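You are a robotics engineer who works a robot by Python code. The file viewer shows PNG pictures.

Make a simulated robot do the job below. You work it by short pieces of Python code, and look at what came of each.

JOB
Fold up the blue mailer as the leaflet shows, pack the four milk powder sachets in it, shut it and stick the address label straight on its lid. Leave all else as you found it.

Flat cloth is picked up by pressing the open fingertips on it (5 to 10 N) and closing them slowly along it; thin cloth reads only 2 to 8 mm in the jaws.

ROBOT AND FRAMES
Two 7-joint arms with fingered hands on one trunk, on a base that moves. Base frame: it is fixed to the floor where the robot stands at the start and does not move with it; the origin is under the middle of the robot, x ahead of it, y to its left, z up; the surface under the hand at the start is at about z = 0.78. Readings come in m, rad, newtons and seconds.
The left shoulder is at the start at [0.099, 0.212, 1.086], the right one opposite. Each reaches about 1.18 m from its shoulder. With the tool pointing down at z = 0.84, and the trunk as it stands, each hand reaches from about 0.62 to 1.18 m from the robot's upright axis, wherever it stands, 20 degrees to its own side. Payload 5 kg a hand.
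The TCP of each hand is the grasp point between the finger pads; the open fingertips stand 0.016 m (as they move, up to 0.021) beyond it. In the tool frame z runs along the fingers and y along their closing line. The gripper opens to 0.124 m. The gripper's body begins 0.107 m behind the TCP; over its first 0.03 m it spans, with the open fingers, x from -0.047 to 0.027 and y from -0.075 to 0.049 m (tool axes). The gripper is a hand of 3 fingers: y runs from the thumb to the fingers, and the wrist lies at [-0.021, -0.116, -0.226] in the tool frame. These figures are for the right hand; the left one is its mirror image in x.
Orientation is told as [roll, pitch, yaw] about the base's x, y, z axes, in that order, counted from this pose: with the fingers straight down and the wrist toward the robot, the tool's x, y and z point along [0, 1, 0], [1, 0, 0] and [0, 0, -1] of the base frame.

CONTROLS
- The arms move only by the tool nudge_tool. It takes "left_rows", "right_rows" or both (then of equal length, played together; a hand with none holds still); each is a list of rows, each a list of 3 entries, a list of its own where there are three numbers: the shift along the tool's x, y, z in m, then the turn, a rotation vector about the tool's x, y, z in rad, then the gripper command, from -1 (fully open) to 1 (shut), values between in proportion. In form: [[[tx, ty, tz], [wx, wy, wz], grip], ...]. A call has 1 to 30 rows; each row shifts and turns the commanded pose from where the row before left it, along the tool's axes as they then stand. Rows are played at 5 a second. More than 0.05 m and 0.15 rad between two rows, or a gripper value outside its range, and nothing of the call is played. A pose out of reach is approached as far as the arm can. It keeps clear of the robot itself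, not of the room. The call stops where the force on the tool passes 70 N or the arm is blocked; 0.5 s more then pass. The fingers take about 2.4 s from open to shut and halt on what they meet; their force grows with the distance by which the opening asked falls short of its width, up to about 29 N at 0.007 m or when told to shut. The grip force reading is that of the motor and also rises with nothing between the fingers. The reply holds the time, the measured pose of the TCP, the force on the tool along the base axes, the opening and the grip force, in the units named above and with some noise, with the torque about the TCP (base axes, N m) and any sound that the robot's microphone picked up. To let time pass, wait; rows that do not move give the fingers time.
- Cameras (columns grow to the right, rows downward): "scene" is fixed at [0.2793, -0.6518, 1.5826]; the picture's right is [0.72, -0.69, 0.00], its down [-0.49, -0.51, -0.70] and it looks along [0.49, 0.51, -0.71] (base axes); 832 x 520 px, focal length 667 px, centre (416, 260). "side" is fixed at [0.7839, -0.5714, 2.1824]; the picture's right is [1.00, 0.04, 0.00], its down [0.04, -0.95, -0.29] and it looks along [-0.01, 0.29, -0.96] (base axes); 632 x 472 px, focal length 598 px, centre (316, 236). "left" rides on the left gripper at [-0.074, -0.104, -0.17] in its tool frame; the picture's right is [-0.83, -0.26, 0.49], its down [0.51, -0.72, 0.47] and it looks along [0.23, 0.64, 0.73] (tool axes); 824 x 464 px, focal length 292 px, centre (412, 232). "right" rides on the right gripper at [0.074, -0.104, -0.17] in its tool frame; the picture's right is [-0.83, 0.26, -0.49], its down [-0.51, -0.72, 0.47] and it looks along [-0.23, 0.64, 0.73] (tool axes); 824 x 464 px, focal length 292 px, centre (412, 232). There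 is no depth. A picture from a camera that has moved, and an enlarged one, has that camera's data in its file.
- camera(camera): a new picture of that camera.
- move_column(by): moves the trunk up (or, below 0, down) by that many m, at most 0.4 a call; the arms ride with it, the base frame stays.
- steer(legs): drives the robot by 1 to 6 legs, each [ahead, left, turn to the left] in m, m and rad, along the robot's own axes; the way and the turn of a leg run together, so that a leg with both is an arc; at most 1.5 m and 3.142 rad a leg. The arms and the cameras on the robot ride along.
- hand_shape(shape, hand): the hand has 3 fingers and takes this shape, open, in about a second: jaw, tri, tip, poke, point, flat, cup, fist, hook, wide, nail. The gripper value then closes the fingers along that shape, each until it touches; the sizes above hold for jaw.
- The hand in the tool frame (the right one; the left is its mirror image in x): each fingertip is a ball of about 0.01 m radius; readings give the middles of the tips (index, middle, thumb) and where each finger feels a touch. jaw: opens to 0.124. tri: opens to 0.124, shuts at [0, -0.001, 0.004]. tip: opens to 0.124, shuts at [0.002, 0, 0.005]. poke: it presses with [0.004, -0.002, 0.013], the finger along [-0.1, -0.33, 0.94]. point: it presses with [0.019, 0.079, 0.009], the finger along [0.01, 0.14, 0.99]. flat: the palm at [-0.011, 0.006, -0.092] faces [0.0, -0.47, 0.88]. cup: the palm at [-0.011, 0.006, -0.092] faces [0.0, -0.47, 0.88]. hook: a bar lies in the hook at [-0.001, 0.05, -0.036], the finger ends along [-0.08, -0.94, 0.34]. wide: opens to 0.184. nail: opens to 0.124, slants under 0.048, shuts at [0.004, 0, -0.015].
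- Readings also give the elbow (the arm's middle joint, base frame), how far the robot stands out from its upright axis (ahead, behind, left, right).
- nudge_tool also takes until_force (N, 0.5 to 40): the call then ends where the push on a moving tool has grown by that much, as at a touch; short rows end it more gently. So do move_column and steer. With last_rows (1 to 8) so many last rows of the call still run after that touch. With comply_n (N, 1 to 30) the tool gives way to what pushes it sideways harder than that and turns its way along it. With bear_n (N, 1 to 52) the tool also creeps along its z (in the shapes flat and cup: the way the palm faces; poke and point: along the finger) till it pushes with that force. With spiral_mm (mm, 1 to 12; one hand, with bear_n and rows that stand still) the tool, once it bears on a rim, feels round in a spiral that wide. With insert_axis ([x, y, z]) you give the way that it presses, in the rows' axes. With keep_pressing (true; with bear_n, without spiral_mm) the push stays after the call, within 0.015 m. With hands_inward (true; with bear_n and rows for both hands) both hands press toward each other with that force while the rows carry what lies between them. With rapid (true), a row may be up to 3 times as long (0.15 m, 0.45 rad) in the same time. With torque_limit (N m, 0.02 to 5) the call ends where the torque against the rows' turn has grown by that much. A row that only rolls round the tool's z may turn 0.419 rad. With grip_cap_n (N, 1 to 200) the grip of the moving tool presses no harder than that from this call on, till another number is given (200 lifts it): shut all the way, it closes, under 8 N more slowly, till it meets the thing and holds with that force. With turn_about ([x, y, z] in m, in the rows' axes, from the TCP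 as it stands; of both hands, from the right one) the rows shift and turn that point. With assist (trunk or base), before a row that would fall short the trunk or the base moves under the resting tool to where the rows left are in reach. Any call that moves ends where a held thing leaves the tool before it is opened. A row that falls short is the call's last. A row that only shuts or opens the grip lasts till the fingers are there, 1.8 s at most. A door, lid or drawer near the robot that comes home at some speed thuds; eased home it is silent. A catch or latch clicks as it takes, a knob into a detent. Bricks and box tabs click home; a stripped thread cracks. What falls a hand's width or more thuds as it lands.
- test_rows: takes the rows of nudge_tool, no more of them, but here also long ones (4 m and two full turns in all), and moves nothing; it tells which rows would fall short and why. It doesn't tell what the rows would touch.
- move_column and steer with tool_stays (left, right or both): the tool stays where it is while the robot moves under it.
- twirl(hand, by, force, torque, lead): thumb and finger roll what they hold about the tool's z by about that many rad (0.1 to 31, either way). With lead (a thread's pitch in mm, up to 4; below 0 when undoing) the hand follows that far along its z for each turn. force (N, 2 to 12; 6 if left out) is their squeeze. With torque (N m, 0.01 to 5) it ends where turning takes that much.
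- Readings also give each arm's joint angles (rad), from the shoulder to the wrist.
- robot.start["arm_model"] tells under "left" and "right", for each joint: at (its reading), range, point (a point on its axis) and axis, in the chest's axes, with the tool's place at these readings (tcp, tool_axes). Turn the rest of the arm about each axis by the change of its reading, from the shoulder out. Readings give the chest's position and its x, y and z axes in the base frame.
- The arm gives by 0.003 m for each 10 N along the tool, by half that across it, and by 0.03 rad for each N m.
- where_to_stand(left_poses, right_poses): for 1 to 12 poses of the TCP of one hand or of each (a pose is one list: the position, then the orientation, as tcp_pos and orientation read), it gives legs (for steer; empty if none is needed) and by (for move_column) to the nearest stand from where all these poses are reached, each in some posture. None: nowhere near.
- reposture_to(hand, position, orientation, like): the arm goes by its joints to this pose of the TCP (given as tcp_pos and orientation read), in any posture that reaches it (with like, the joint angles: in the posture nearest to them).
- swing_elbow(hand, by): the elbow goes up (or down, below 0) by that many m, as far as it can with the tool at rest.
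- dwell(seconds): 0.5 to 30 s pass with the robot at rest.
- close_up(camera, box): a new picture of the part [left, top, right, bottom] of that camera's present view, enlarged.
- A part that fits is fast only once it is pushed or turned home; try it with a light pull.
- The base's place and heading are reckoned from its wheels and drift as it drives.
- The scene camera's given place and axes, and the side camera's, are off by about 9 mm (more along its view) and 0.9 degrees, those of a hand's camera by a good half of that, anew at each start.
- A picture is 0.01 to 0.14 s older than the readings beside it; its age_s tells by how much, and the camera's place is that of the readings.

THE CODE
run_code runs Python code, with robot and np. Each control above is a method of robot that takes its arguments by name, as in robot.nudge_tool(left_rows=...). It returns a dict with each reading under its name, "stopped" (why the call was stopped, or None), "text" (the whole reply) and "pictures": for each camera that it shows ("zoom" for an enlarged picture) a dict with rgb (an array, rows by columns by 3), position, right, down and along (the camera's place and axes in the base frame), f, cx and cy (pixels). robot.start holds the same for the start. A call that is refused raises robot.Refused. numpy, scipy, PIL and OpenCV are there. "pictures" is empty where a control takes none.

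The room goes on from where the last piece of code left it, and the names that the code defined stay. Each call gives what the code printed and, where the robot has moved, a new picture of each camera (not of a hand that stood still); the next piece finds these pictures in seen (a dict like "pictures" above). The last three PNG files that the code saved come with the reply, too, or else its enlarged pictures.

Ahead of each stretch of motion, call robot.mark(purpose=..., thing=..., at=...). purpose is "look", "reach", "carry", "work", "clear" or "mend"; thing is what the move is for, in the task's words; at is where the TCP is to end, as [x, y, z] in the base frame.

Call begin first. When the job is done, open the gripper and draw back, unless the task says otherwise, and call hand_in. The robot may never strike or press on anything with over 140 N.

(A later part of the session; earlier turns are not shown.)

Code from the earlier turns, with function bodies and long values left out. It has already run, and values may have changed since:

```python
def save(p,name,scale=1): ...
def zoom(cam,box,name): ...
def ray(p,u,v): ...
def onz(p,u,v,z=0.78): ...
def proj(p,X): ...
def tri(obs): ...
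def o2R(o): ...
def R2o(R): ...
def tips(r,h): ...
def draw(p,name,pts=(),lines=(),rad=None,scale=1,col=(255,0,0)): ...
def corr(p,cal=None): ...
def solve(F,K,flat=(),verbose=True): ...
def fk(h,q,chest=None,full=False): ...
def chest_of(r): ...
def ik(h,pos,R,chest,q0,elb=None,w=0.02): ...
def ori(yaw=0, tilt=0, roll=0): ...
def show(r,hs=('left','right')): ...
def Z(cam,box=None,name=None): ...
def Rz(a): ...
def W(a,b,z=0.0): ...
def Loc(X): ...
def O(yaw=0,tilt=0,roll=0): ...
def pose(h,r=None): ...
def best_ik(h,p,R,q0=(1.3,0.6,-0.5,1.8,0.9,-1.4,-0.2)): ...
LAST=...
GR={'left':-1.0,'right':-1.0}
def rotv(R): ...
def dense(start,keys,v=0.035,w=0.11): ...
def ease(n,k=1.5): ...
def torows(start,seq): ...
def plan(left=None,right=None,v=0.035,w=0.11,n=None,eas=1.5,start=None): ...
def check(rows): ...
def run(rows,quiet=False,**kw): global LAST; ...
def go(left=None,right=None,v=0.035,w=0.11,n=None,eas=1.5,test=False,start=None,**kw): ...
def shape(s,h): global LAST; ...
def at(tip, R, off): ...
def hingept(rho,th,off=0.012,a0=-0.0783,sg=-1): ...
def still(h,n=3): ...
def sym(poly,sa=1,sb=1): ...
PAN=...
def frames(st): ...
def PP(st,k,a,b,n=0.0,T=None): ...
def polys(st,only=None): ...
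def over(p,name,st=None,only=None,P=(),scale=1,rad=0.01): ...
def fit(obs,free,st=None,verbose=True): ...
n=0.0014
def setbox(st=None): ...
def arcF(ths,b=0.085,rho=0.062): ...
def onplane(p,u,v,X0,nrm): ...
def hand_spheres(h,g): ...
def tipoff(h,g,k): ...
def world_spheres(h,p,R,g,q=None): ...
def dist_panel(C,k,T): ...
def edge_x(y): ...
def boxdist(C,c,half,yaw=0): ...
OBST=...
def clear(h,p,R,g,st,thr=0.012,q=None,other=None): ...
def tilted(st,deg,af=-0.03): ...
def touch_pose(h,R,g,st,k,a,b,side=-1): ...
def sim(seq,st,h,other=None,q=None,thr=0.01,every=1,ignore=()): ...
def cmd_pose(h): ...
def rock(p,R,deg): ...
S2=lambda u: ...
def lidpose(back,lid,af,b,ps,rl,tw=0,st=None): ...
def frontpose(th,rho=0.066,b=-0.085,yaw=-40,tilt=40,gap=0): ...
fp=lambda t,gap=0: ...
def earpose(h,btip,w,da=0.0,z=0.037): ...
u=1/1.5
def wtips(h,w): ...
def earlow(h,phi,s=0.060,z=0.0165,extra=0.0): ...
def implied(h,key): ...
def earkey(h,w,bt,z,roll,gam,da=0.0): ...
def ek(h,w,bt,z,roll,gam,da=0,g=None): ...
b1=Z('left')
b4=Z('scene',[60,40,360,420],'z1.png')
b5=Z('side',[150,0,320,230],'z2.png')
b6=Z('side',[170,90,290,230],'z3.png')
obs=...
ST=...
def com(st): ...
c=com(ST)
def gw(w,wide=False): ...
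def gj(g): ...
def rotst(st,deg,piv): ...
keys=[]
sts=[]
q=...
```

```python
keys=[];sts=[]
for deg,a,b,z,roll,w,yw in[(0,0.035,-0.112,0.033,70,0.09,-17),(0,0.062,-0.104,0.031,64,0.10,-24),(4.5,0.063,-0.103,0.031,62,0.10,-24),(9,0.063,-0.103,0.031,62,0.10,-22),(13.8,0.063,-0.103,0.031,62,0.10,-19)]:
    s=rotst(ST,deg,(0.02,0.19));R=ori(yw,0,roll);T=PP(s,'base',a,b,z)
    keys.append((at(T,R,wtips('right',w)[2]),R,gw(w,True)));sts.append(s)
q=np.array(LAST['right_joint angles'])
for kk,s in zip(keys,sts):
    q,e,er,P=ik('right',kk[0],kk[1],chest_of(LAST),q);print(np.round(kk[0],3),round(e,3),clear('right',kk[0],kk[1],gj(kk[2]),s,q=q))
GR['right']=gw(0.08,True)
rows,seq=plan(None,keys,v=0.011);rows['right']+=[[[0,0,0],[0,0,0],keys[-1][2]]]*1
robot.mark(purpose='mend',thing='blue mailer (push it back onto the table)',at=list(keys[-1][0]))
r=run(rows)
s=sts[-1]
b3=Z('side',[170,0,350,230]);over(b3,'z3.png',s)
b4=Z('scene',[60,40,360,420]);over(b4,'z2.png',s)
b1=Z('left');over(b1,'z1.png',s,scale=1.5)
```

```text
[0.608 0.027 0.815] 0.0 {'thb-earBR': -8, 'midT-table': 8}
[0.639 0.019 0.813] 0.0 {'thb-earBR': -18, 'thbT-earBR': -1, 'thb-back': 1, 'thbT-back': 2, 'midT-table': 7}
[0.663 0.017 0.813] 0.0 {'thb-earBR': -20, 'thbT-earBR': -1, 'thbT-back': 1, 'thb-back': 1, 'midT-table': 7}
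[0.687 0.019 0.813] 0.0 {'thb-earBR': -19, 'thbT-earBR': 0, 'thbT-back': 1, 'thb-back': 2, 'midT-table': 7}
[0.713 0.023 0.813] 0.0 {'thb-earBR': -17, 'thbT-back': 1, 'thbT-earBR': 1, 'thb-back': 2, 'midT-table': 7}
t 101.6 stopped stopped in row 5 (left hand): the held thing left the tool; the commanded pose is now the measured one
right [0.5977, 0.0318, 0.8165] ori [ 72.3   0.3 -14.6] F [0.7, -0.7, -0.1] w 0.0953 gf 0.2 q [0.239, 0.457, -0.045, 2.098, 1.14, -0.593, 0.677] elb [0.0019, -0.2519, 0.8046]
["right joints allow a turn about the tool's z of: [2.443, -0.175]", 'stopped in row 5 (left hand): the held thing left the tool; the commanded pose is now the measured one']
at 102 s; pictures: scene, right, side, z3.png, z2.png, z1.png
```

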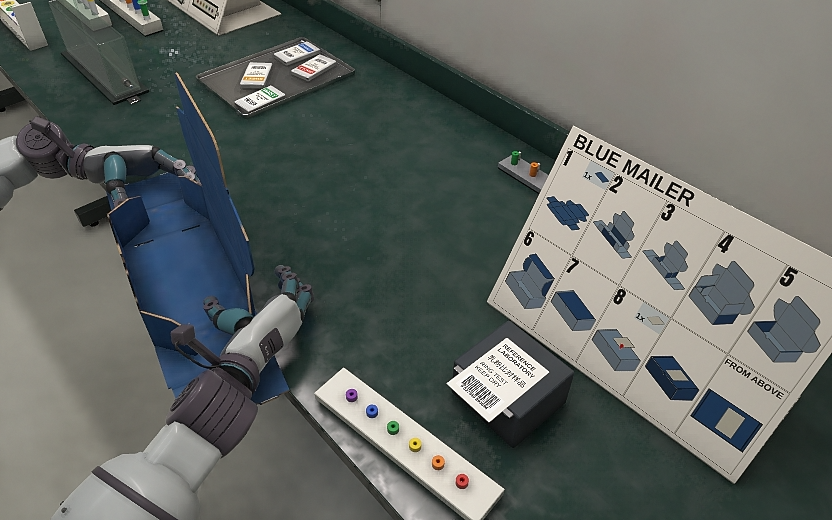

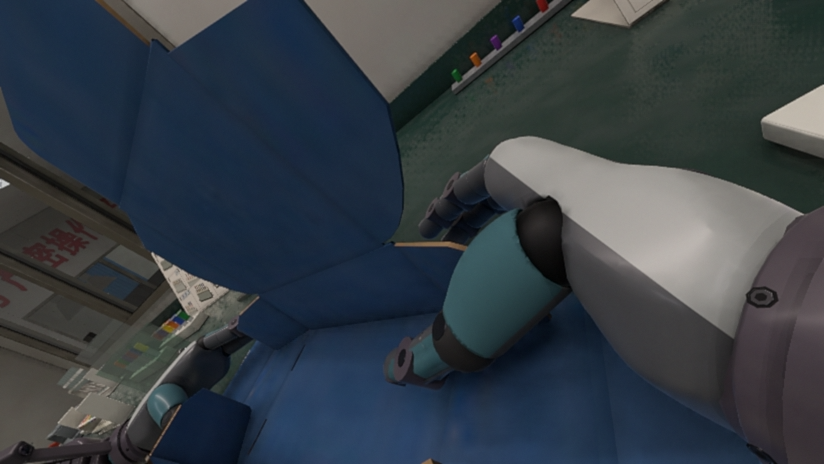

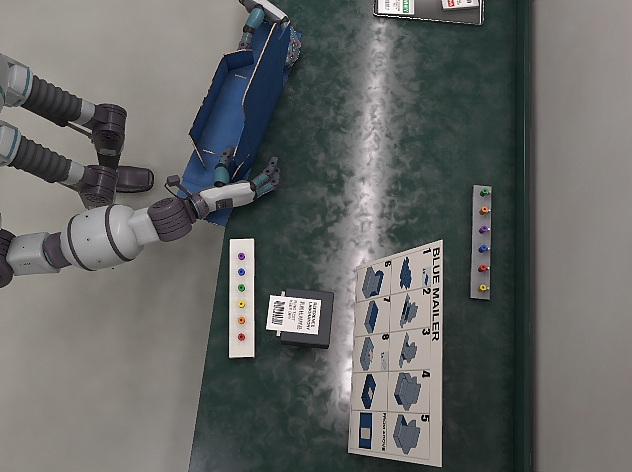

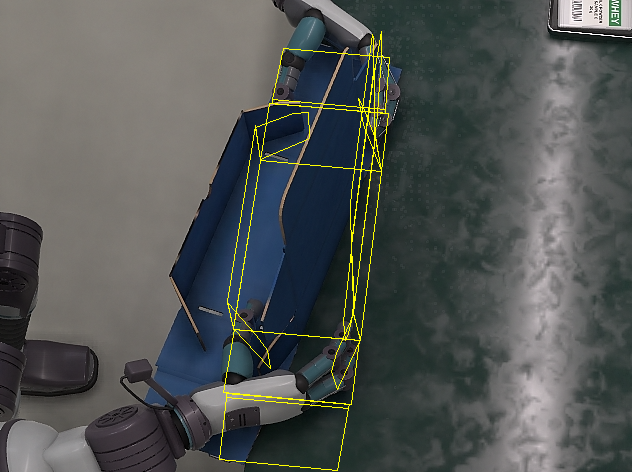

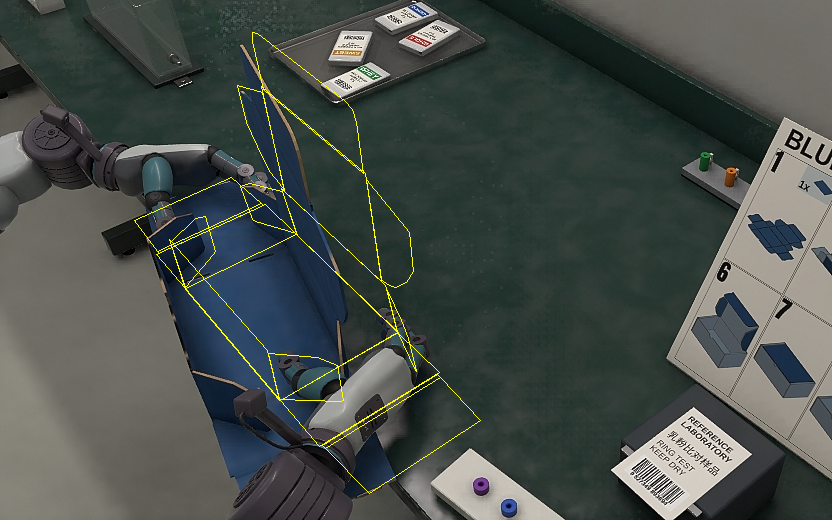

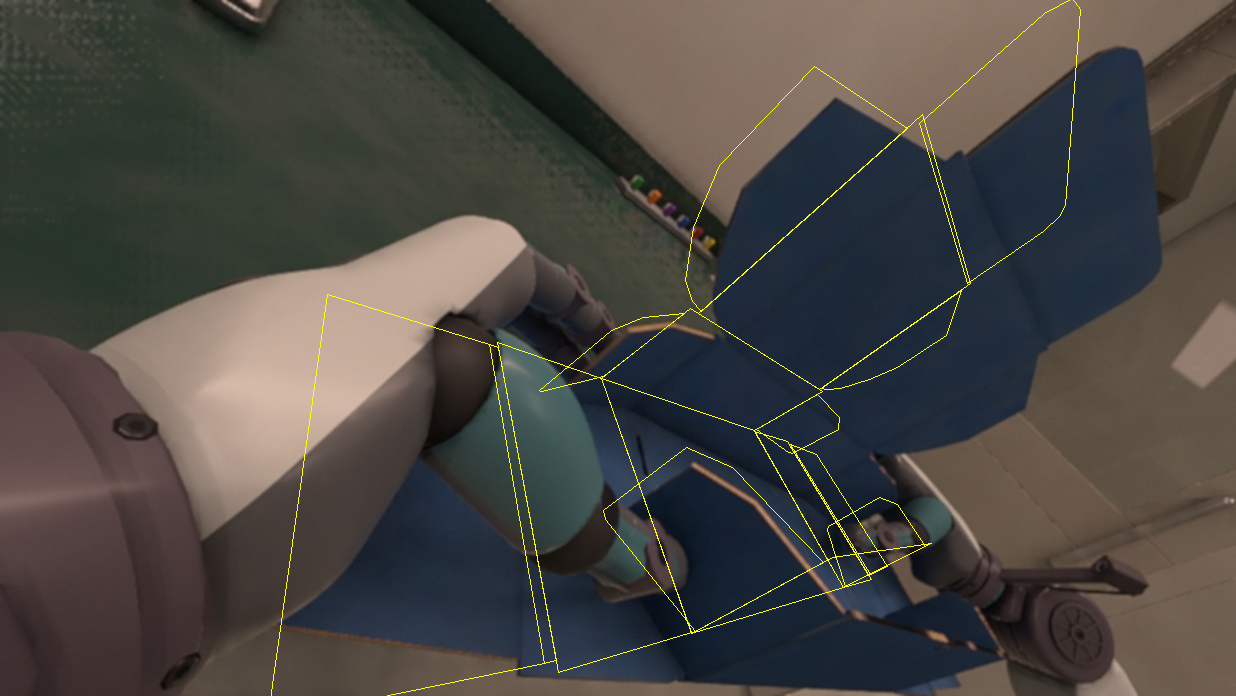

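```python
b6=Z('side',[170,90,290,230],'z3.png');b2=Z('right')
obs=[(b3,199,309,'base',(-.0565,-.1145,n)),(b3,402,69,'innerL',(.071,.2875,n)),(b3,244,112,'front',(-.158,.118,0)),(b3,170,279,'front',(-.158,-.118,0)),(b3,198,335,'earFR',(-.14,-.189,0)),(b3,259,367,'earBR',(.14,-.189,0)),(b3,155,363,'sideR',(-.078,-.203,n)),(b3,263,322,'wingR',(.2756,-.1815,0)),
(b4,273,255,'base',(.0565,.1145,n)),(b4,391,479,'innerR',(.071,-.2875,n)),(b4,190,371,'front',(-.158,-.118,0)),(b4,228,476,'sideR',(-.078,-.203,n)),
(b1,639*u,436*u,'base',(.0565,.1145,n)),(b1,517*u,675*u,'sideL',(-.078,.203,n)),(b1,835*u,100*u,'wingL',(.2756,.1815,0)),(b1,693*u,465*u,'earFL',(-.14,.189,0)),(b1,716*u,337*u,'back',(.159,.118,0)),(b1,283*u,623*u,'innerL',(-.071,.2875,n))]
ST=fit(obs,['x','y','yaw','front','back','lid','earFL','earFR','earBR']);setbox()
for h in('left','right'): print([Loc(t) for t in tips(LAST,h)],LAST[h+'_width'],LAST[h+'_finger_force'])
c=com(ST);print('com',c,'margin',c[0]-edge_x(c[1]))
print(clear('right',*pose('right'),gw(0.095),ST,thr=0.02))
over(b6,'z3.png',P=tips(LAST,'right'));over(b2,'z2.png',scale=1.5)
```

```text
{'x': 0.5522, 'y': 0.1571, 'yaw': -15.9, 'front': 93.1, 'back': 89.5, 'lid': -1.1, 'earFL': 59.3, 'earFR': 45.8, 'earBR': 15.1}
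res mm [ 3.2  2.3  0.8  2.6  2.   1.6  2.3  0.3  0.9  4.3  3.3  1.4  1.8  1.1  0.4  0.   0.8 15.3]
[array([0.069 , 0.1726, 0.0418]), array([0.0677, 0.1785, 0.0182]), array([-0.0469,  0.1554,  0.0325])] 0.0962 0.0
[array([ 0.1338, -0.0997,  0.0432]), array([ 0.1334, -0.107 ,  0.0192]), array([ 0.0208, -0.1057,  0.0355])] 0.0953 0.2
com [0.5772 0.1498 0.8476] margin 0.019180011714404088
{'thb-earBR': 6, 'midT-table': 9, 'mid-table': 14}
at 102 s; pictures: z3.png, z2.png
```

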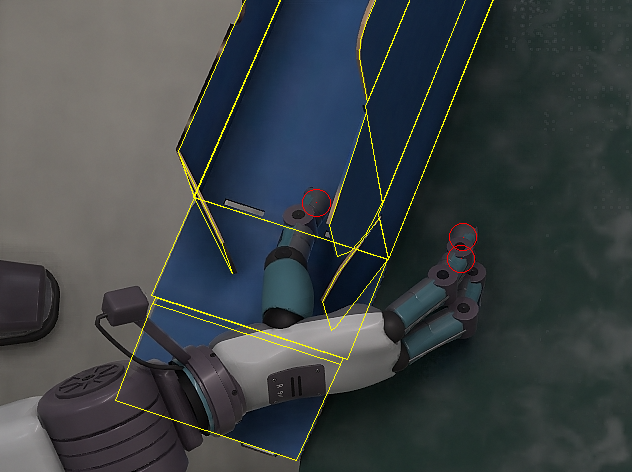

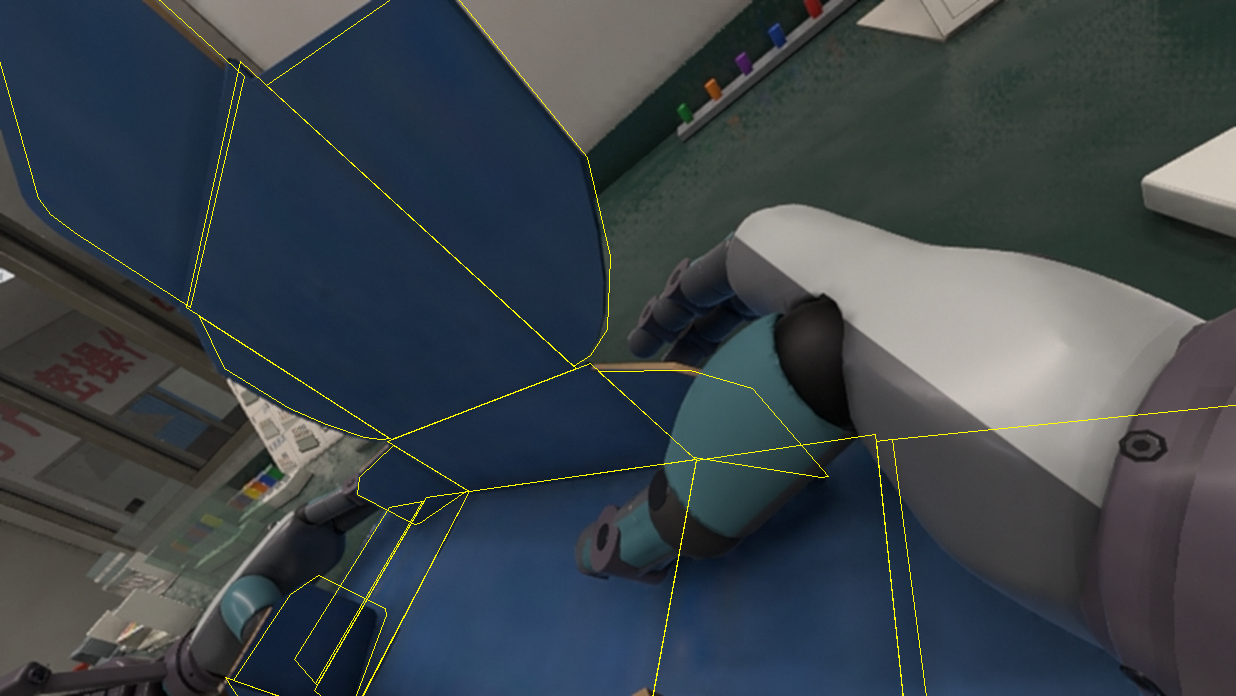

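```python
ST.update(back=92,lid=-3)
def lerp(s0,s1,t): return {k:s0[k]+(s1[k]-s0[k])*t for k in s0}
SG=dict(ST,x=0.594,y=0.158,yaw=-3.0)
keys=[];sts=[]
for t,a,b,z,roll,w,yw in[(0,0.05,-0.103,0.032,66,0.10,-22),(0.33,0.058,-0.102,0.031,62,0.10,-24),(0.67,0.058,-0.102,0.031,62,0.10,-22),(1,0.058,-0.102,0.031,62,0.10,-19)]:
    s=lerp(ST,SG,t);R=ori(yw,0,roll);T=PP(s,'base',a,b,z)
    keys.append((at(T,R,wtips('right',w)[2]),R,gw(w,True)));sts.append(s)
GR['right']=gw(0.10,True)
rows,seq=plan(None,keys,v=0.011)
r=run(rows)
s=sts[-1]
b3=Z('side',[170,0,350,230]);over(b3,'z3.png',s)
b4=Z('scene',[60,40,360,420]);over(b4,'z2.png',s)
b1=Z('left');over(b1,'z1.png',s,scale=1.5)
```

```text
t 104.5 stopped None
right [0.7035, 0.0321, 0.8133] ori [ 62.   -0.2 -19.2] F [-0.1, 0.0, 0.8] w 0.1022 gf 0.1 q [0.478, 0.354, -0.073, 1.977, 0.794, -0.794, 0.834] elb [0.1044, -0.2071, 0.7814]
["right joints allow a turn about the tool's z of: [2.269, -0.349]"]
at 105 s; pictures: scene, right, side, z3.png, z2.png, z1.png
```

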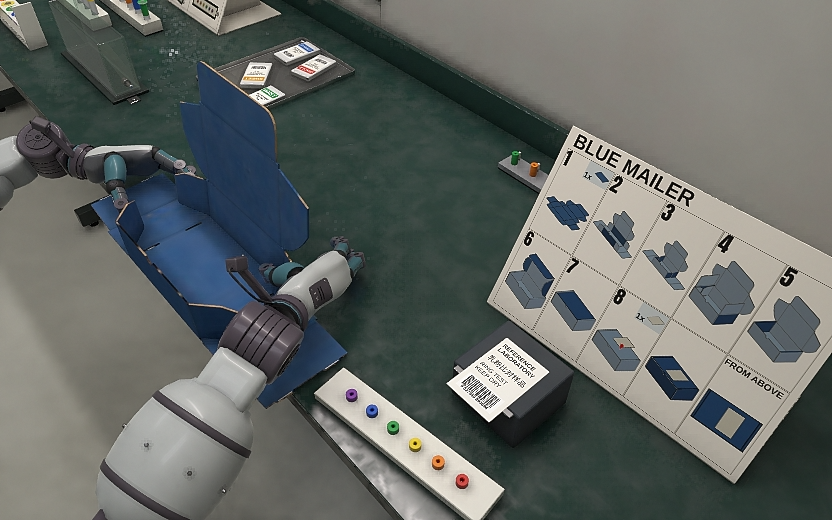

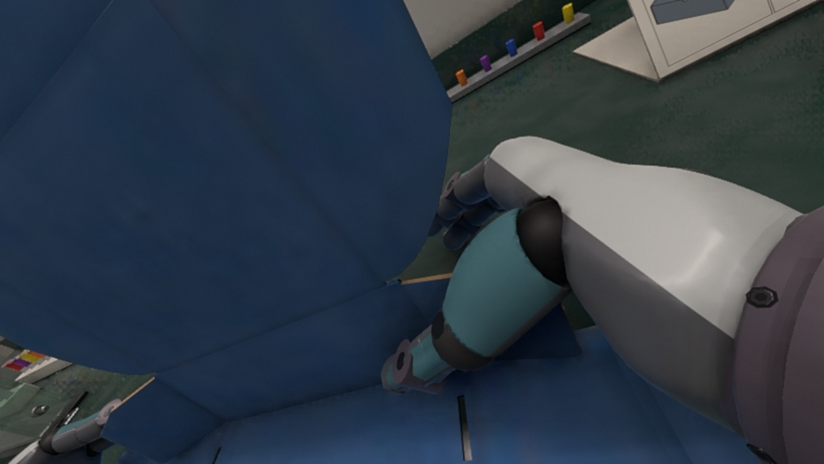

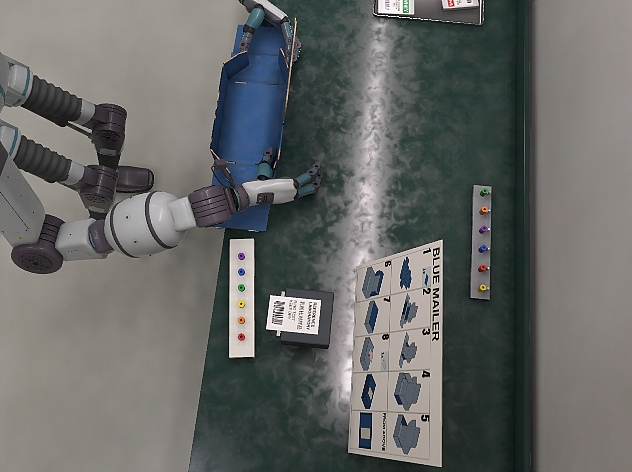

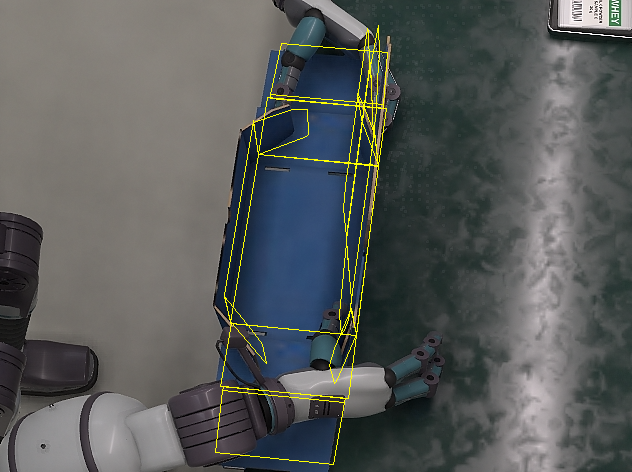

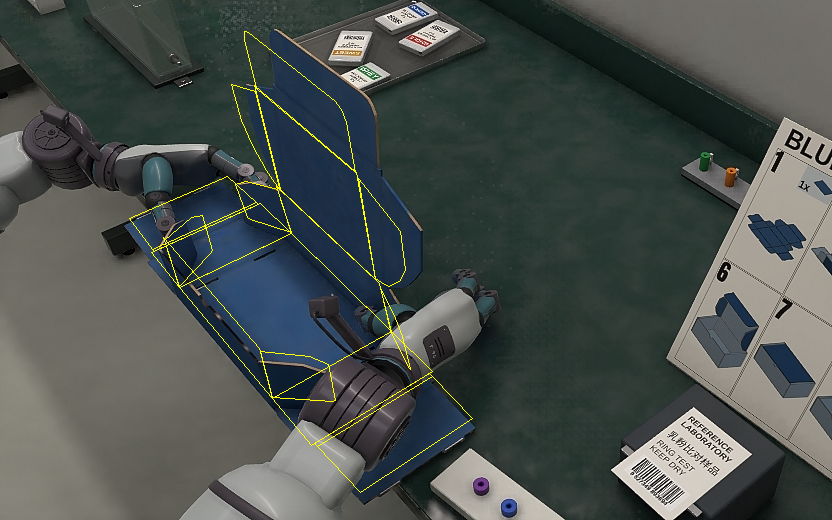

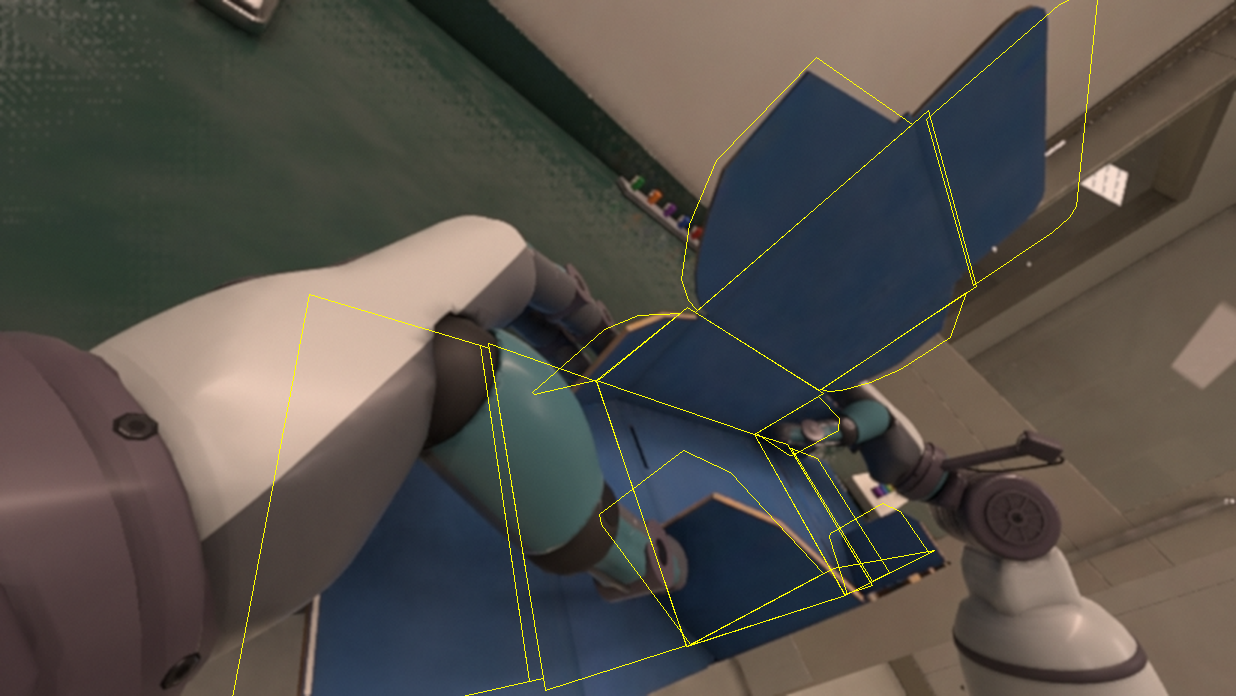

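```python
b2=Z('right')
obs=[(b3,265,169,'base',(-.0565,.1145,n)),(b3,289,170,'base',(-.025,.1145,n)),(b3,328,173,'base',(.025,.1145,n)),(b3,271,50,'innerL',(-.071,.2875,n)),(b3,241,131,'front',(-.158,.118,0)),(b3,215,306,'front',(-.158,-.118,0)),(b3,289,105,'earFL',(-.14,.189,0)),
(b4,274,251,'base',(.0565,.1145,n)),(b4,254,260,'base',(.025,.1145,n)),(b4,219,279,'base',(-.025,.1145,n)),(b4,475,428,'innerR',(.071,-.2875,n)),(b4,359,502,'innerR',(-.071,-.2875,n)),(b4,251,361,'front',(-.158,-.118,0)),(b4,422,230,'wingR',(.2756,-.1815,0)),(b4,248,92,'wingL',(.2756,.1815,0)),(b4,379,170,'lid',(.308,-.109,0)),
(b1,632*u,427*u,'base',(.0565,.1145,n)),(b1,647*u,468*u,'base',(.025,.1145,n)),(b1,808*u,72*u,'wingL',(.2756,.1815,0)),(b1,716*u,495*u,'earFL',(-.14,.189,0)),(b1,696*u,315*u,'back',(.159,.118,0)),(b1,864*u,599*u,'front',(-.158,.118,0)),(b1,908*u,113*u,'lid',(.308,.109,0)),(b1,630*u,329*u,'earBL',(.1506,.17,0)),
(b2,461,396,'base',(.0565,-.1145,n)),(b2,468,460,'base',(.025,-.1145,n)),(b2,398,282,'back',(.159,-.118,0)),(b2,580,354,'earBR',(.0805,-.189,0)),(b2,154,377,'back',(.159,.118,0)),(b2,100,428,'earBL',(.14,.189,0))]
ST=fit(obs,['x','y','yaw','front','back','lid','earFL','earBL','earBR'],st=SG);setbox()
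for h in('left','right'): print([Loc(t) for t in tips(LAST,h)])
print([Loc([edge_x(y),y,0.78]) for y in(-0.1,0.17,0.4)])
over(b4,'z2.png');over(b2,'z1.png',scale=1.5)
```

```text
{'x': 0.5837, 'y': 0.1451, 'yaw': -2.4, 'front': 91.4, 'back': 84.5, 'lid': -2.3, 'earFL': 45.9, 'earBL': 19.8, 'earBR': 12.1}
res mm [ 2.3  0.9  0.7  1.2  2.2  2.3  2.3  2.6  1.   2.   1.   3.7  5.9  2.   7.6  2.1  2.6  1.1  0.5  2.9  1.5  0.7  1.6 13.7  0.7  0.9  0.8  0.2  1.2  7.2]
[array([0.0756, 0.1631, 0.0415]), array([0.0757, 0.1691, 0.0179]), array([-0.0412,  0.1732,  0.0322])]
[array([ 0.1832, -0.1166,  0.0386]), array([ 0.181 , -0.1284,  0.0167]), array([ 0.0673, -0.0871,  0.0314])]
[array([-0.0279, -0.2465,  0.    ]), array([-0.0256,  0.0238,  0.    ]), array([-0.0237,  0.2541,  0.    ])]
at 105 s; pictures: z2.png, z1.png
```

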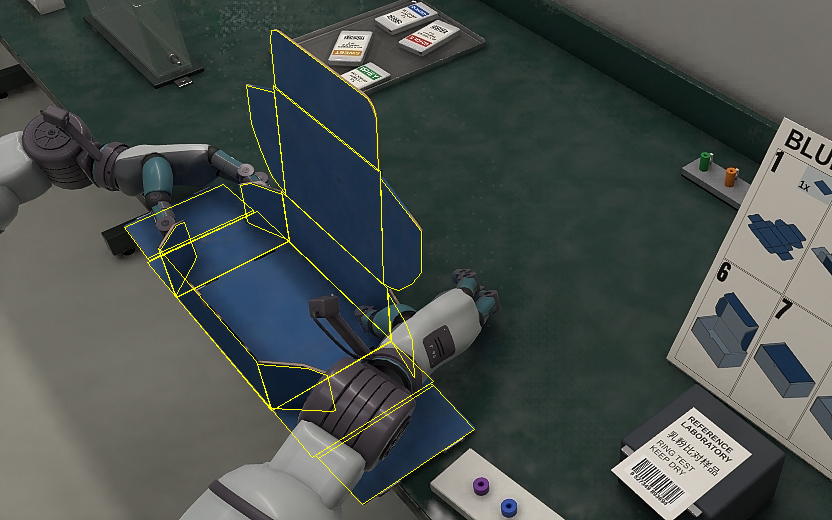

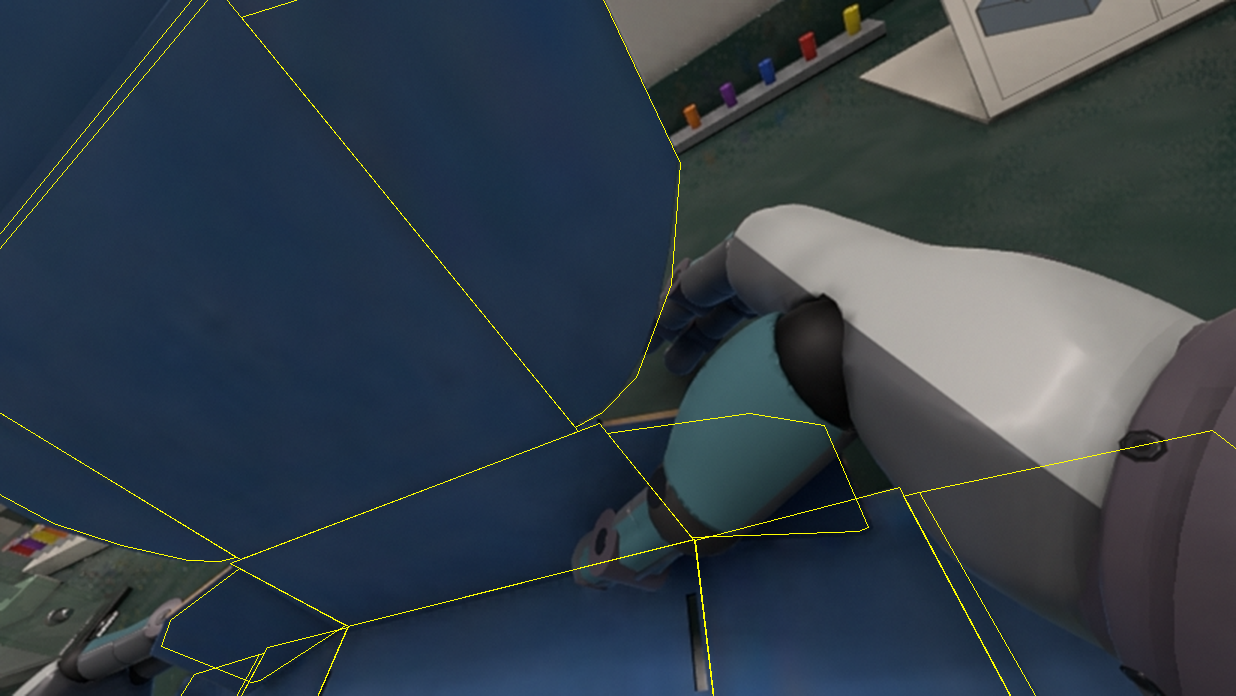

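```python
WIDE={'left':True,'right':True}
_hs=hand_spheres
def hand_spheres(h,g):
    if WIDE[h]: g=1-2*((1-g)/2*0.184)/0.124
    return _hs(h,max(g,-1.3))
def G(h,w): return gw(w,WIDE[h])
ST.update(earFR=46,earBR=12,earFL=50,earBL=22,back=86)
def holdpose(h,z=0.02,b=0.06,a=0.004,yaw=25):
    sb=1 if h=='left' else -1
    return W(a,sb*b,z),O(-sb*yaw,0),G(h,0.015)
def tipkey(h,which,a,b,z,R,w):
    return at(W(a,b,z),R,wtips(h,w)[which]),R,G(h,w)
GR['left']=G('left',0.096);GR['right']=G('right',0.10)
p,R=pose('left')
kl=[(W(0.012,0.225,0.05),O(-4,0,-70),G('left',0.096)),(W(0.0,0.21,0.12),O(-12,0,-45),G('left',0.06)),(W(0.0,0.11,0.125),O(-22,0,-15),G('left',0.025)),(W(0.004,0.062,0.075),O(-25,0,-2),G('left',0.015)),holdpose('left',0.024)]
RR=O(0,0,74)
kr=[tipkey('right',2,0.04,-0.125,0.036,O(-12,0,66),0.105),tipkey('right',2,0.008,-0.18,0.038,O(-5,0,72),0.115),tipkey('right',2,-0.025,-0.198,0.036,RR,0.124),tipkey('right',1,0.092,-0.186,0.018,RR,0.124)]
rows,seq=plan(kl,kr,v=0.03)
sim(seq,ST,'left',thr=0.008,ignore=('T-base','T-side','T-table','mid-table','mid-side'));sim(seq,ST,'right',thr=0.008,ignore=('T-side','T-table','mid-table','mid-side'));check(rows)
```

```text
left 0 [0.608 0.333 0.817]  {'idxT-earBL': 4}
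left end q [ 0.98  0.62 -0.83  2.21  0.48 -1.42  0.58] elbow [0.29 0.64 0.88]
right 0 [0.701 0.029 0.814]  {'thb-earBR': -5, 'thbT-back': 4, 'thb-back': 6}
right 1 [0.696 0.023 0.815]  {'thb-earBR': -2}
right 2 [0.69  0.015 0.816]  {'thb-earBR': 2}
right 3 [0.684 0.007 0.816]  {'thb-earBR': 5}
right 4 [ 0.678 -0.001  0.817]  {'thb-earBR': 8}
right 7 [ 0.664 -0.03   0.818]  {'flange-rack': 6}
right 8 [ 0.659 -0.039  0.819]  {'flange-rack': 3}
right 9 [ 0.653 -0.045  0.819]  {'flange-rack': 0, 'palm-rack': 6}
right 10 [ 0.645 -0.05   0.818]  {'flange-rack': -3, 'palm-rack': 3}
right 11 [ 0.635 -0.054  0.818]  {'flange-rack': -5, 'palm-rack': 1}
right 12 [ 0.625 -0.057  0.817]  {'flange-rack': -7, 'palm-rack': -2}
right 13 [ 0.616 -0.055  0.816]  {'flange-rack': -5, 'palm-rack': -4}
right 14 [ 0.607 -0.051  0.815]  {'palm-rack': -4, 'flange-rack': 0}
right 15 [ 0.6   -0.045  0.815]  {'palm-rack': -3, 'flange-rack': 5}
right 16 [ 0.597 -0.041  0.814]  {'palm-rack': -3, 'flange-rack': 7}
right end q [ 0.3   0.51  0.1   1.92  1.65 -0.86  0.25] elbow [ 0.03 -0.28  0.82]
17 rows: every row is in reach
left fingertips at the last pose, as now bent (base frame): [[0.639, 0.171, 0.799], [0.651, 0.193, 0.799], [0.54, 0.233, 0.8]]
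right fingertips at the last pose, as now bent (base frame): [[0.655, -0.037, 0.821], [0.656, -0.044, 0.797], [0.535, -0.036, 0.813]]
at 105 s; pictures: scene, side
```

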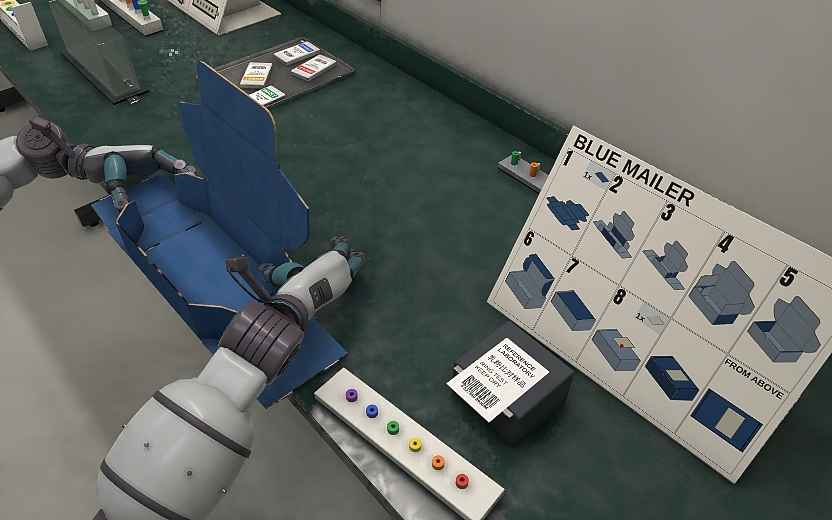

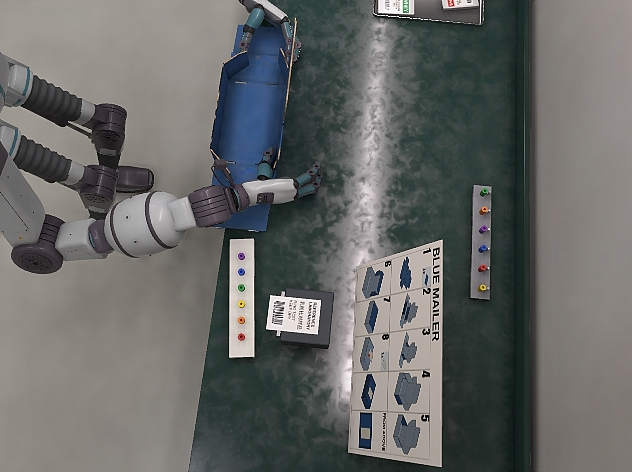

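```python
k1=Z('scene',[300,350,460,450],'z1.png');k2=Z('side',[215,225,295,285],'z2.png')
RR=O(0,0,60)
kr=[tipkey('right',2,0.04,-0.125,0.037,O(-12,0,61),0.105),tipkey('right',2,0.008,-0.18,0.04,O(-5,0,60),0.115),tipkey('right',2,-0.025,-0.196,0.037,RR,0.124),tipkey('right',1,0.092,-0.19,0.019,RR,0.124)]
rows,seq=plan(kl,kr,v=0.03)
sim(seq,ST,'right',thr=0.014,ignore=('T-side','T-table','mid-table','mid-side','-roll','-inner'));
```

```text
right 0 [0.701 0.029 0.814]  {'thb-earBR': -5, 'thbT-back': 4, 'thb-back': 6, 'thbT-earBR': 8}
right 1 [0.696 0.023 0.815]  {'thb-earBR': -2, 'thbT-back': 10, 'thb-back': 11, 'thbT-earBR': 12}
right 2 [0.69  0.015 0.816]  {'thb-earBR': 2}
right 3 [0.684 0.007 0.817]  {'thb-earBR': 5}
right 4 [ 0.678 -0.001  0.818]  {'thb-earBR': 9}
right 5 [ 0.673 -0.01   0.819]  {'thb-earBR': 12}
right 15 [ 0.6   -0.044  0.815]  {'idx-earBR': 11, 'idxT-earBR': 13}
right 16 [ 0.597 -0.041  0.815]  {'idx-earBR': 7, 'idxT-earBR': 9}
right end q [ 0.32  0.62  0.04  2.02  1.37 -0.85  0.44] elbow [ 0.04 -0.32  0.84]
at 105 s; pictures: z1.png, z2.png
```

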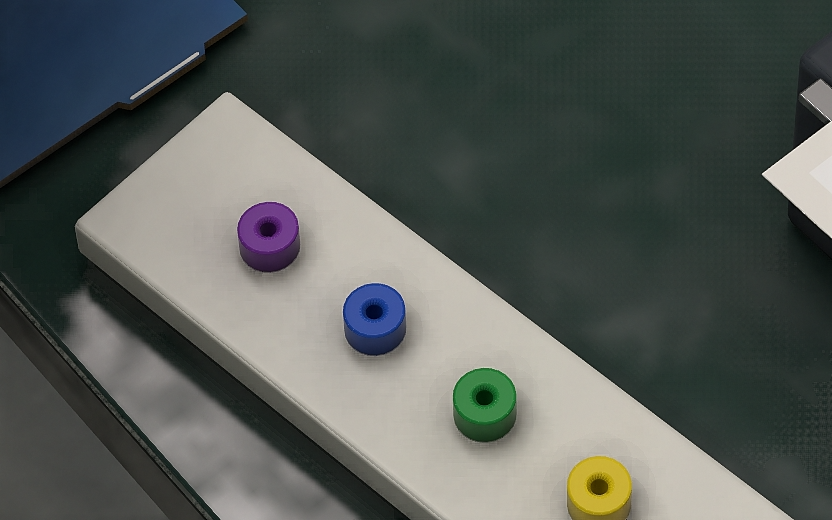

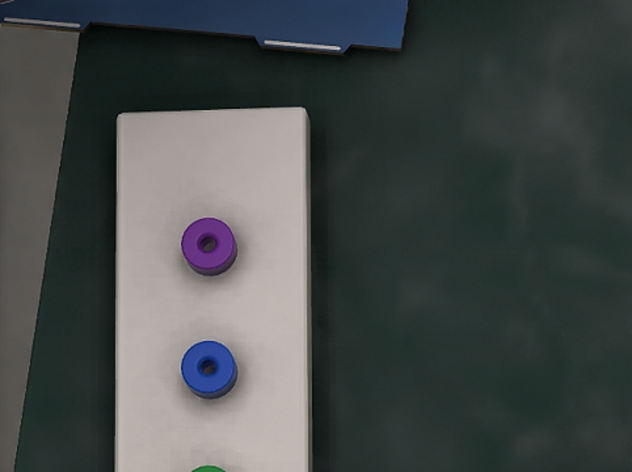

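```python
print(tri([(corr(k1),228,93),(corr(k2),305,108)]),tri([(corr(k1),76,223),(corr(k2),118,114)]),tri([(corr(k1),268,226),(corr(k2),208,242)]))
robot.mark(purpose='reach',thing='blue mailer (hold base, back right ear)',at=list(kr[-1][0]))
r=run(rows)
r=run({'left':still('left',5)},bear_n=24,keep_pressing=True)
for h in('left','right'): print([Loc(t) for t in tips(LAST,h)])
b3=Z('side',[170,0,350,230]);over(b3,'z3.png')
b2=Z('right');over(b2,'z1.png',scale=1.5)
b1=Z('left');over(b1,'z2.png',scale=1.5)
```

```text
(array([ 0.6174, -0.1702,  0.7966]), [np.float64(3.4535267705566266e-05), np.float64(3.4535267705325295e-05)]) (array([ 0.5608, -0.1755,  0.7982]), [np.float64(8.670516257006305e-05), np.float64(8.670516256983806e-05)]) (array([ 0.5929, -0.2167,  0.8075]), [np.float64(7.802345793017622e-05), np.float64(7.802345793025476e-05)])
t 108.4 stopped None
left [0.5911, 0.2056, 0.8041] ori [ -0.3   0.1 -27. ] F [-1.0, -0.4, -0.2] w 0.0156 gf 0.0 q [0.99, 0.632, -0.841, 2.203, 0.49, -1.412, 0.599] elb [0.2914, 0.6415, 0.8867]
right [0.5962, -0.0416, 0.8145] ori [60.1 -0.1 -2.6] F [-0.1, 0.8, -0.8] w 0.1252 gf 0.0 q [0.311, 0.642, 0.026, 2.023, 1.382, -0.82, 0.443] elb [0.0426, -0.3274, 0.8484]
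["left joints allow a turn about the tool's z of: [4.014, -0.873]", "right joints allow a turn about the tool's z of: [2.443, -3.316]"]
t 109.8 stopped None
left [0.5912, 0.2052, 0.7985] ori [ -0.1  -0.1 -27.4] F [-2.6, 1.5, 25.9] w 0.0157 gf 0.1 q [0.983, 0.632, -0.845, 2.196, 0.482, -1.4, 0.593] elb [0.283, 0.6421, 0.8875]
left_mean force [-0.7, 1.18, 15.86]
left_touch [[-0.0129, 0.0187, 0.015], None, [-0.0048, -0.0231, 0.0157]]
right_mean force [-0.07, 0.06, 0.02]
["left joints allow a turn about the tool's z of: [4.014, -1.745]"]
[array([0.0177, 0.0456, 0.0134]), array([0.0272, 0.0667, 0.0135]), array([-0.0119,  0.0682,  0.0134])]
[array([ 0.0886, -0.1801,  0.0411]), array([ 0.0894, -0.1914,  0.0191]), array([-0.0546, -0.1853,  0.0342])]
at 110 s; pictures: scene, right, left, side, z3.png, z1.png, z2.png
```

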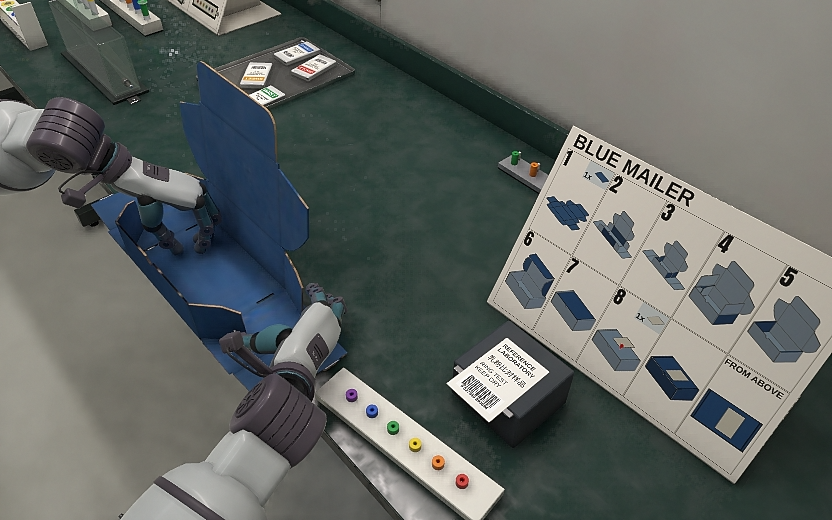

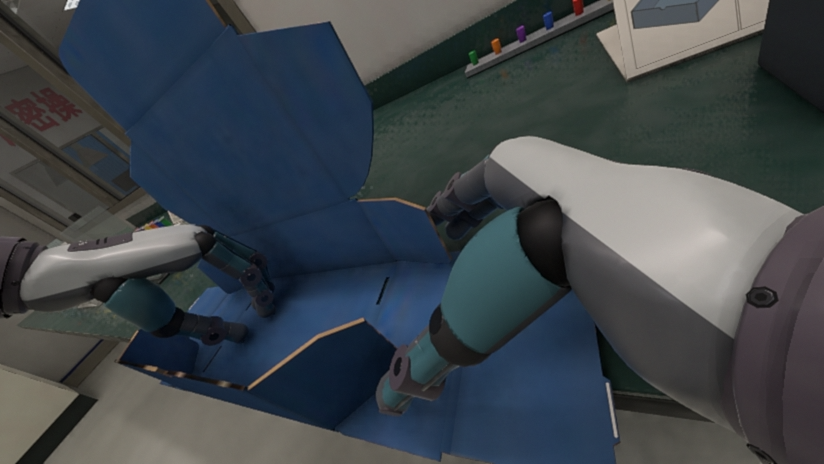

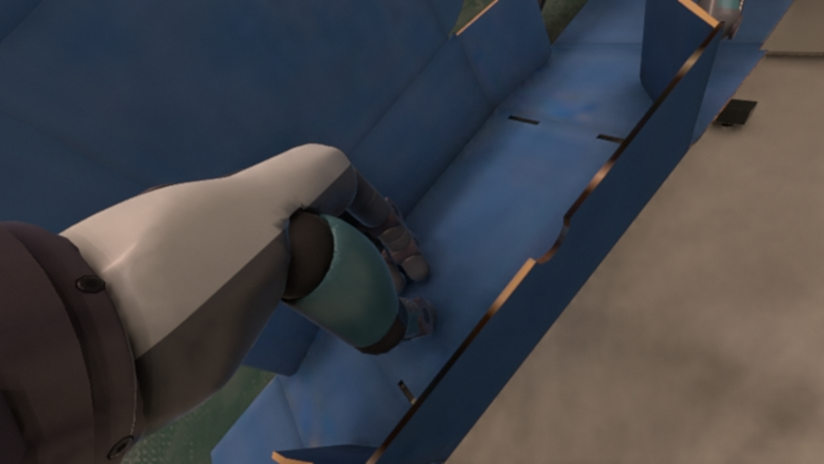

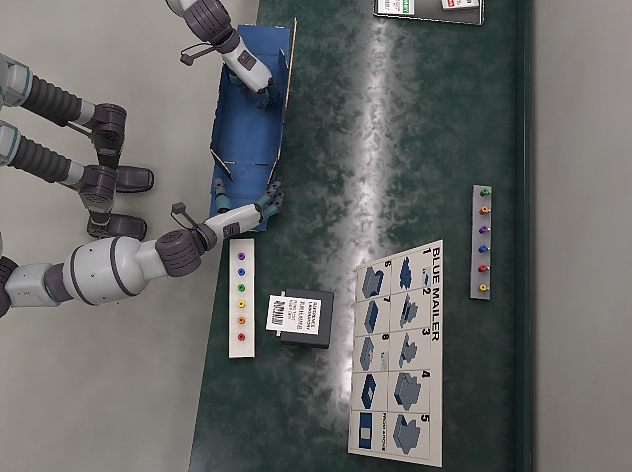

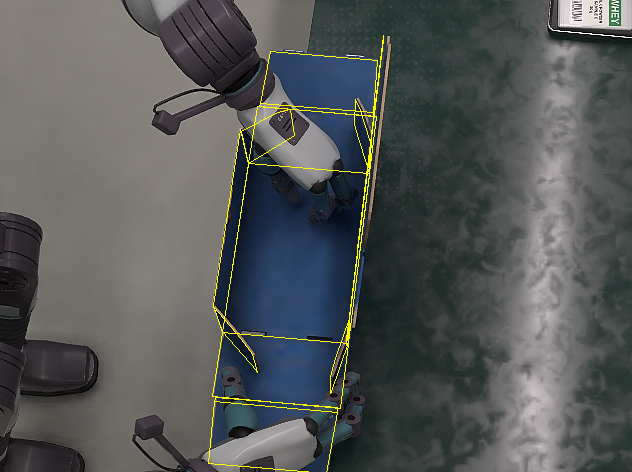

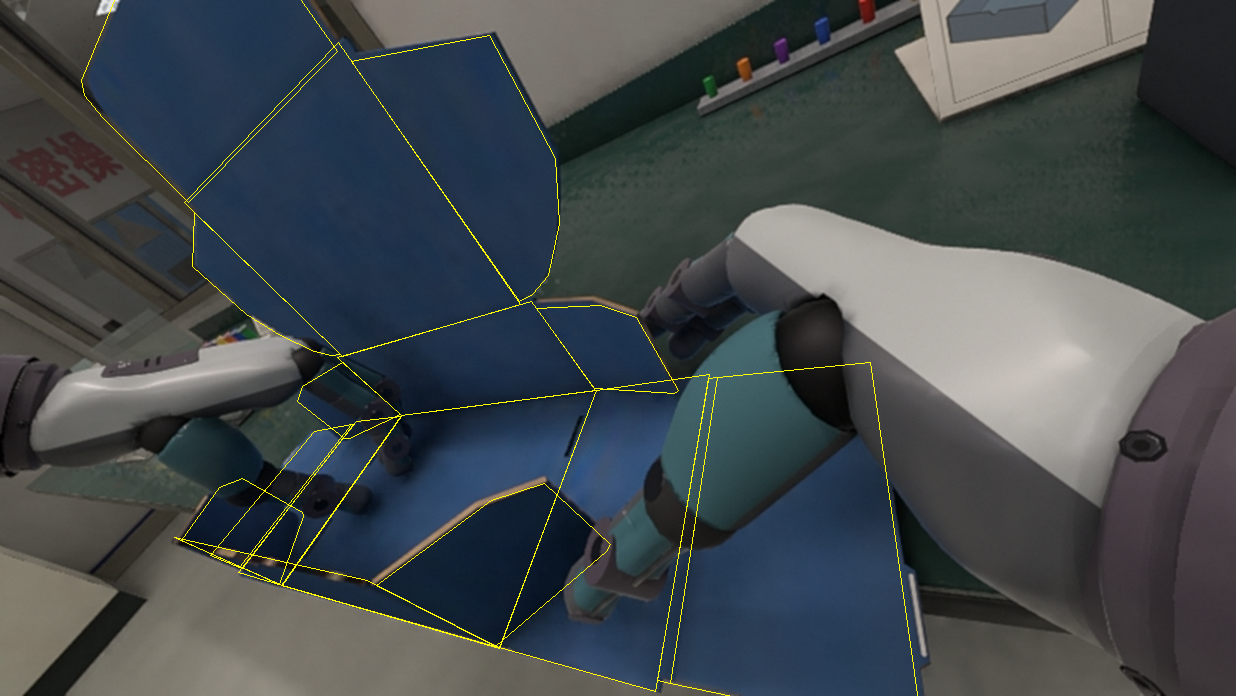

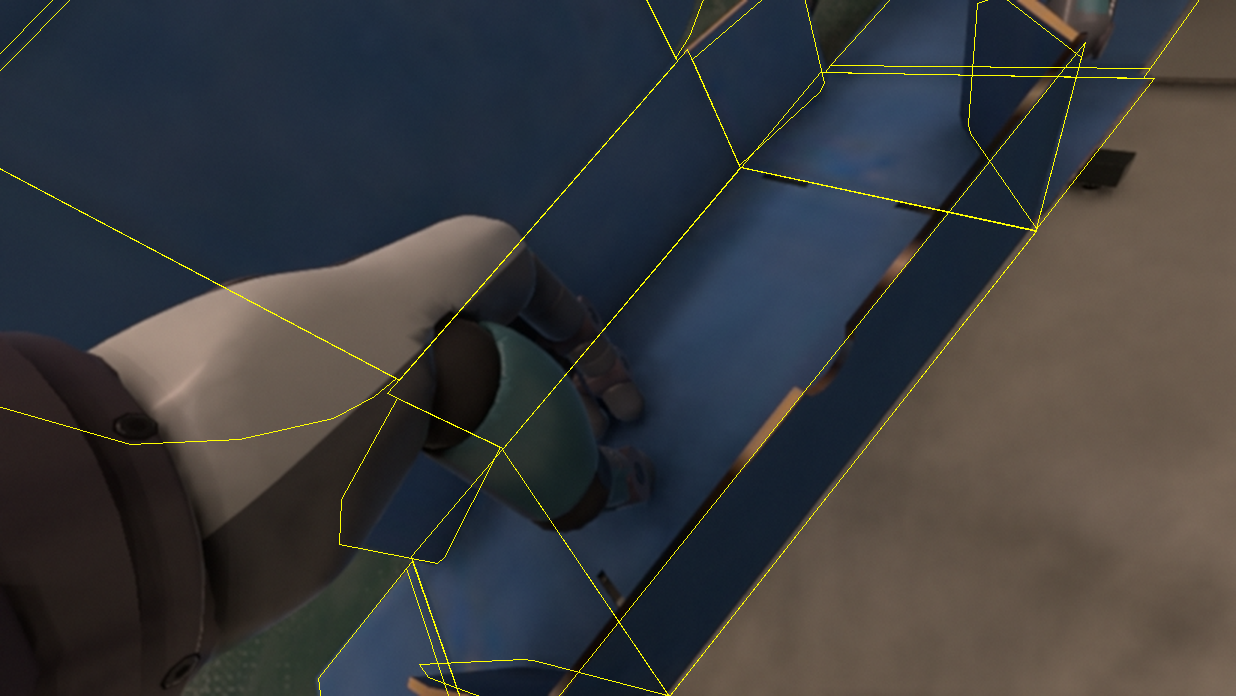

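```python
OBST['rack']=(np.array([0.602,-0.315,0.792]),np.array([0.032,0.145,0.016]),0.09)
def eararc(h,back,phis,s=0.056,w=0.124,R=None):
    sb=1 if h=='left' else -1;R=O(0,0,-sb*60) if R is None else R;out=[]
    for ph in phis:
        t=np.radians(ph);a=0.079-s*np.sin(t)+0.0125*np.cos(t);b=sb*(0.118+s*np.cos(t)+0.0125*np.sin(t))
        out.append(tipkey(h,0,a,b,0.0405,R,w) if back else tipkey(h,2,-a,b,0.034,R,w))
    return out
ST['back']=85
k=eararc('right',True,[12,30,50,70,90,105,120])
for kk,ph in zip(k,[12,30,50,70,90,105,120]): print(ph,{a:b for a,b in clear('right',*kk,dict(ST,earBR=ph),thr=0.006).items() if 'side' not in a})
robot.mark(purpose='work',thing='blue mailer (fold back right ear in)',at=list(k[-1][0]))
rows,seq=plan(None,k,v=0.011);rows['right']+=still('right',1)
r=run(rows)
s=dict(ST,earBR=120)
b3=Z('side',[170,90,310,230]);over(b3,'z3.png',s)
b1=Z('left');over(b1,'z2.png',s,scale=1.5)
```

```text
12 {'idx-earBR': -5, 'idxT-earBR': -3, 'midT-earBR': 5}
30 {'idxT-earBR': -1, 'idx-earBR': 0}
50 {'idxT-earBR': -1}
70 {'idxT-earBR': 0}
90 {'idxT-earBR': 0}
105 {'idxT-earBR': 1}
120 {'idxT-earBR': 1, 'midT-base': 5}
t 113.5 stopped None
right [0.5356, 0.0385, 0.8135] ori [59.7 -0.1 -2.1] F [-1.3, -0.8, 0.4] w 0.1217 gf 0.0 q [0.215, 0.557, -0.037, 2.194, 1.152, -0.805, 0.583] elb [-0.0005, -0.2929, 0.8281]
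left_touch [[-0.0135, 0.0173, 0.0169], None, [-0.0047, -0.0223, 0.0163]]
right_touch [[0.0129, 0.0686, 0.0151], None, None]
["right joints allow a turn about the tool's z of: [2.269, -3.491]"]
at 114 s; pictures: scene, right, side, z3.png, z2.png
```

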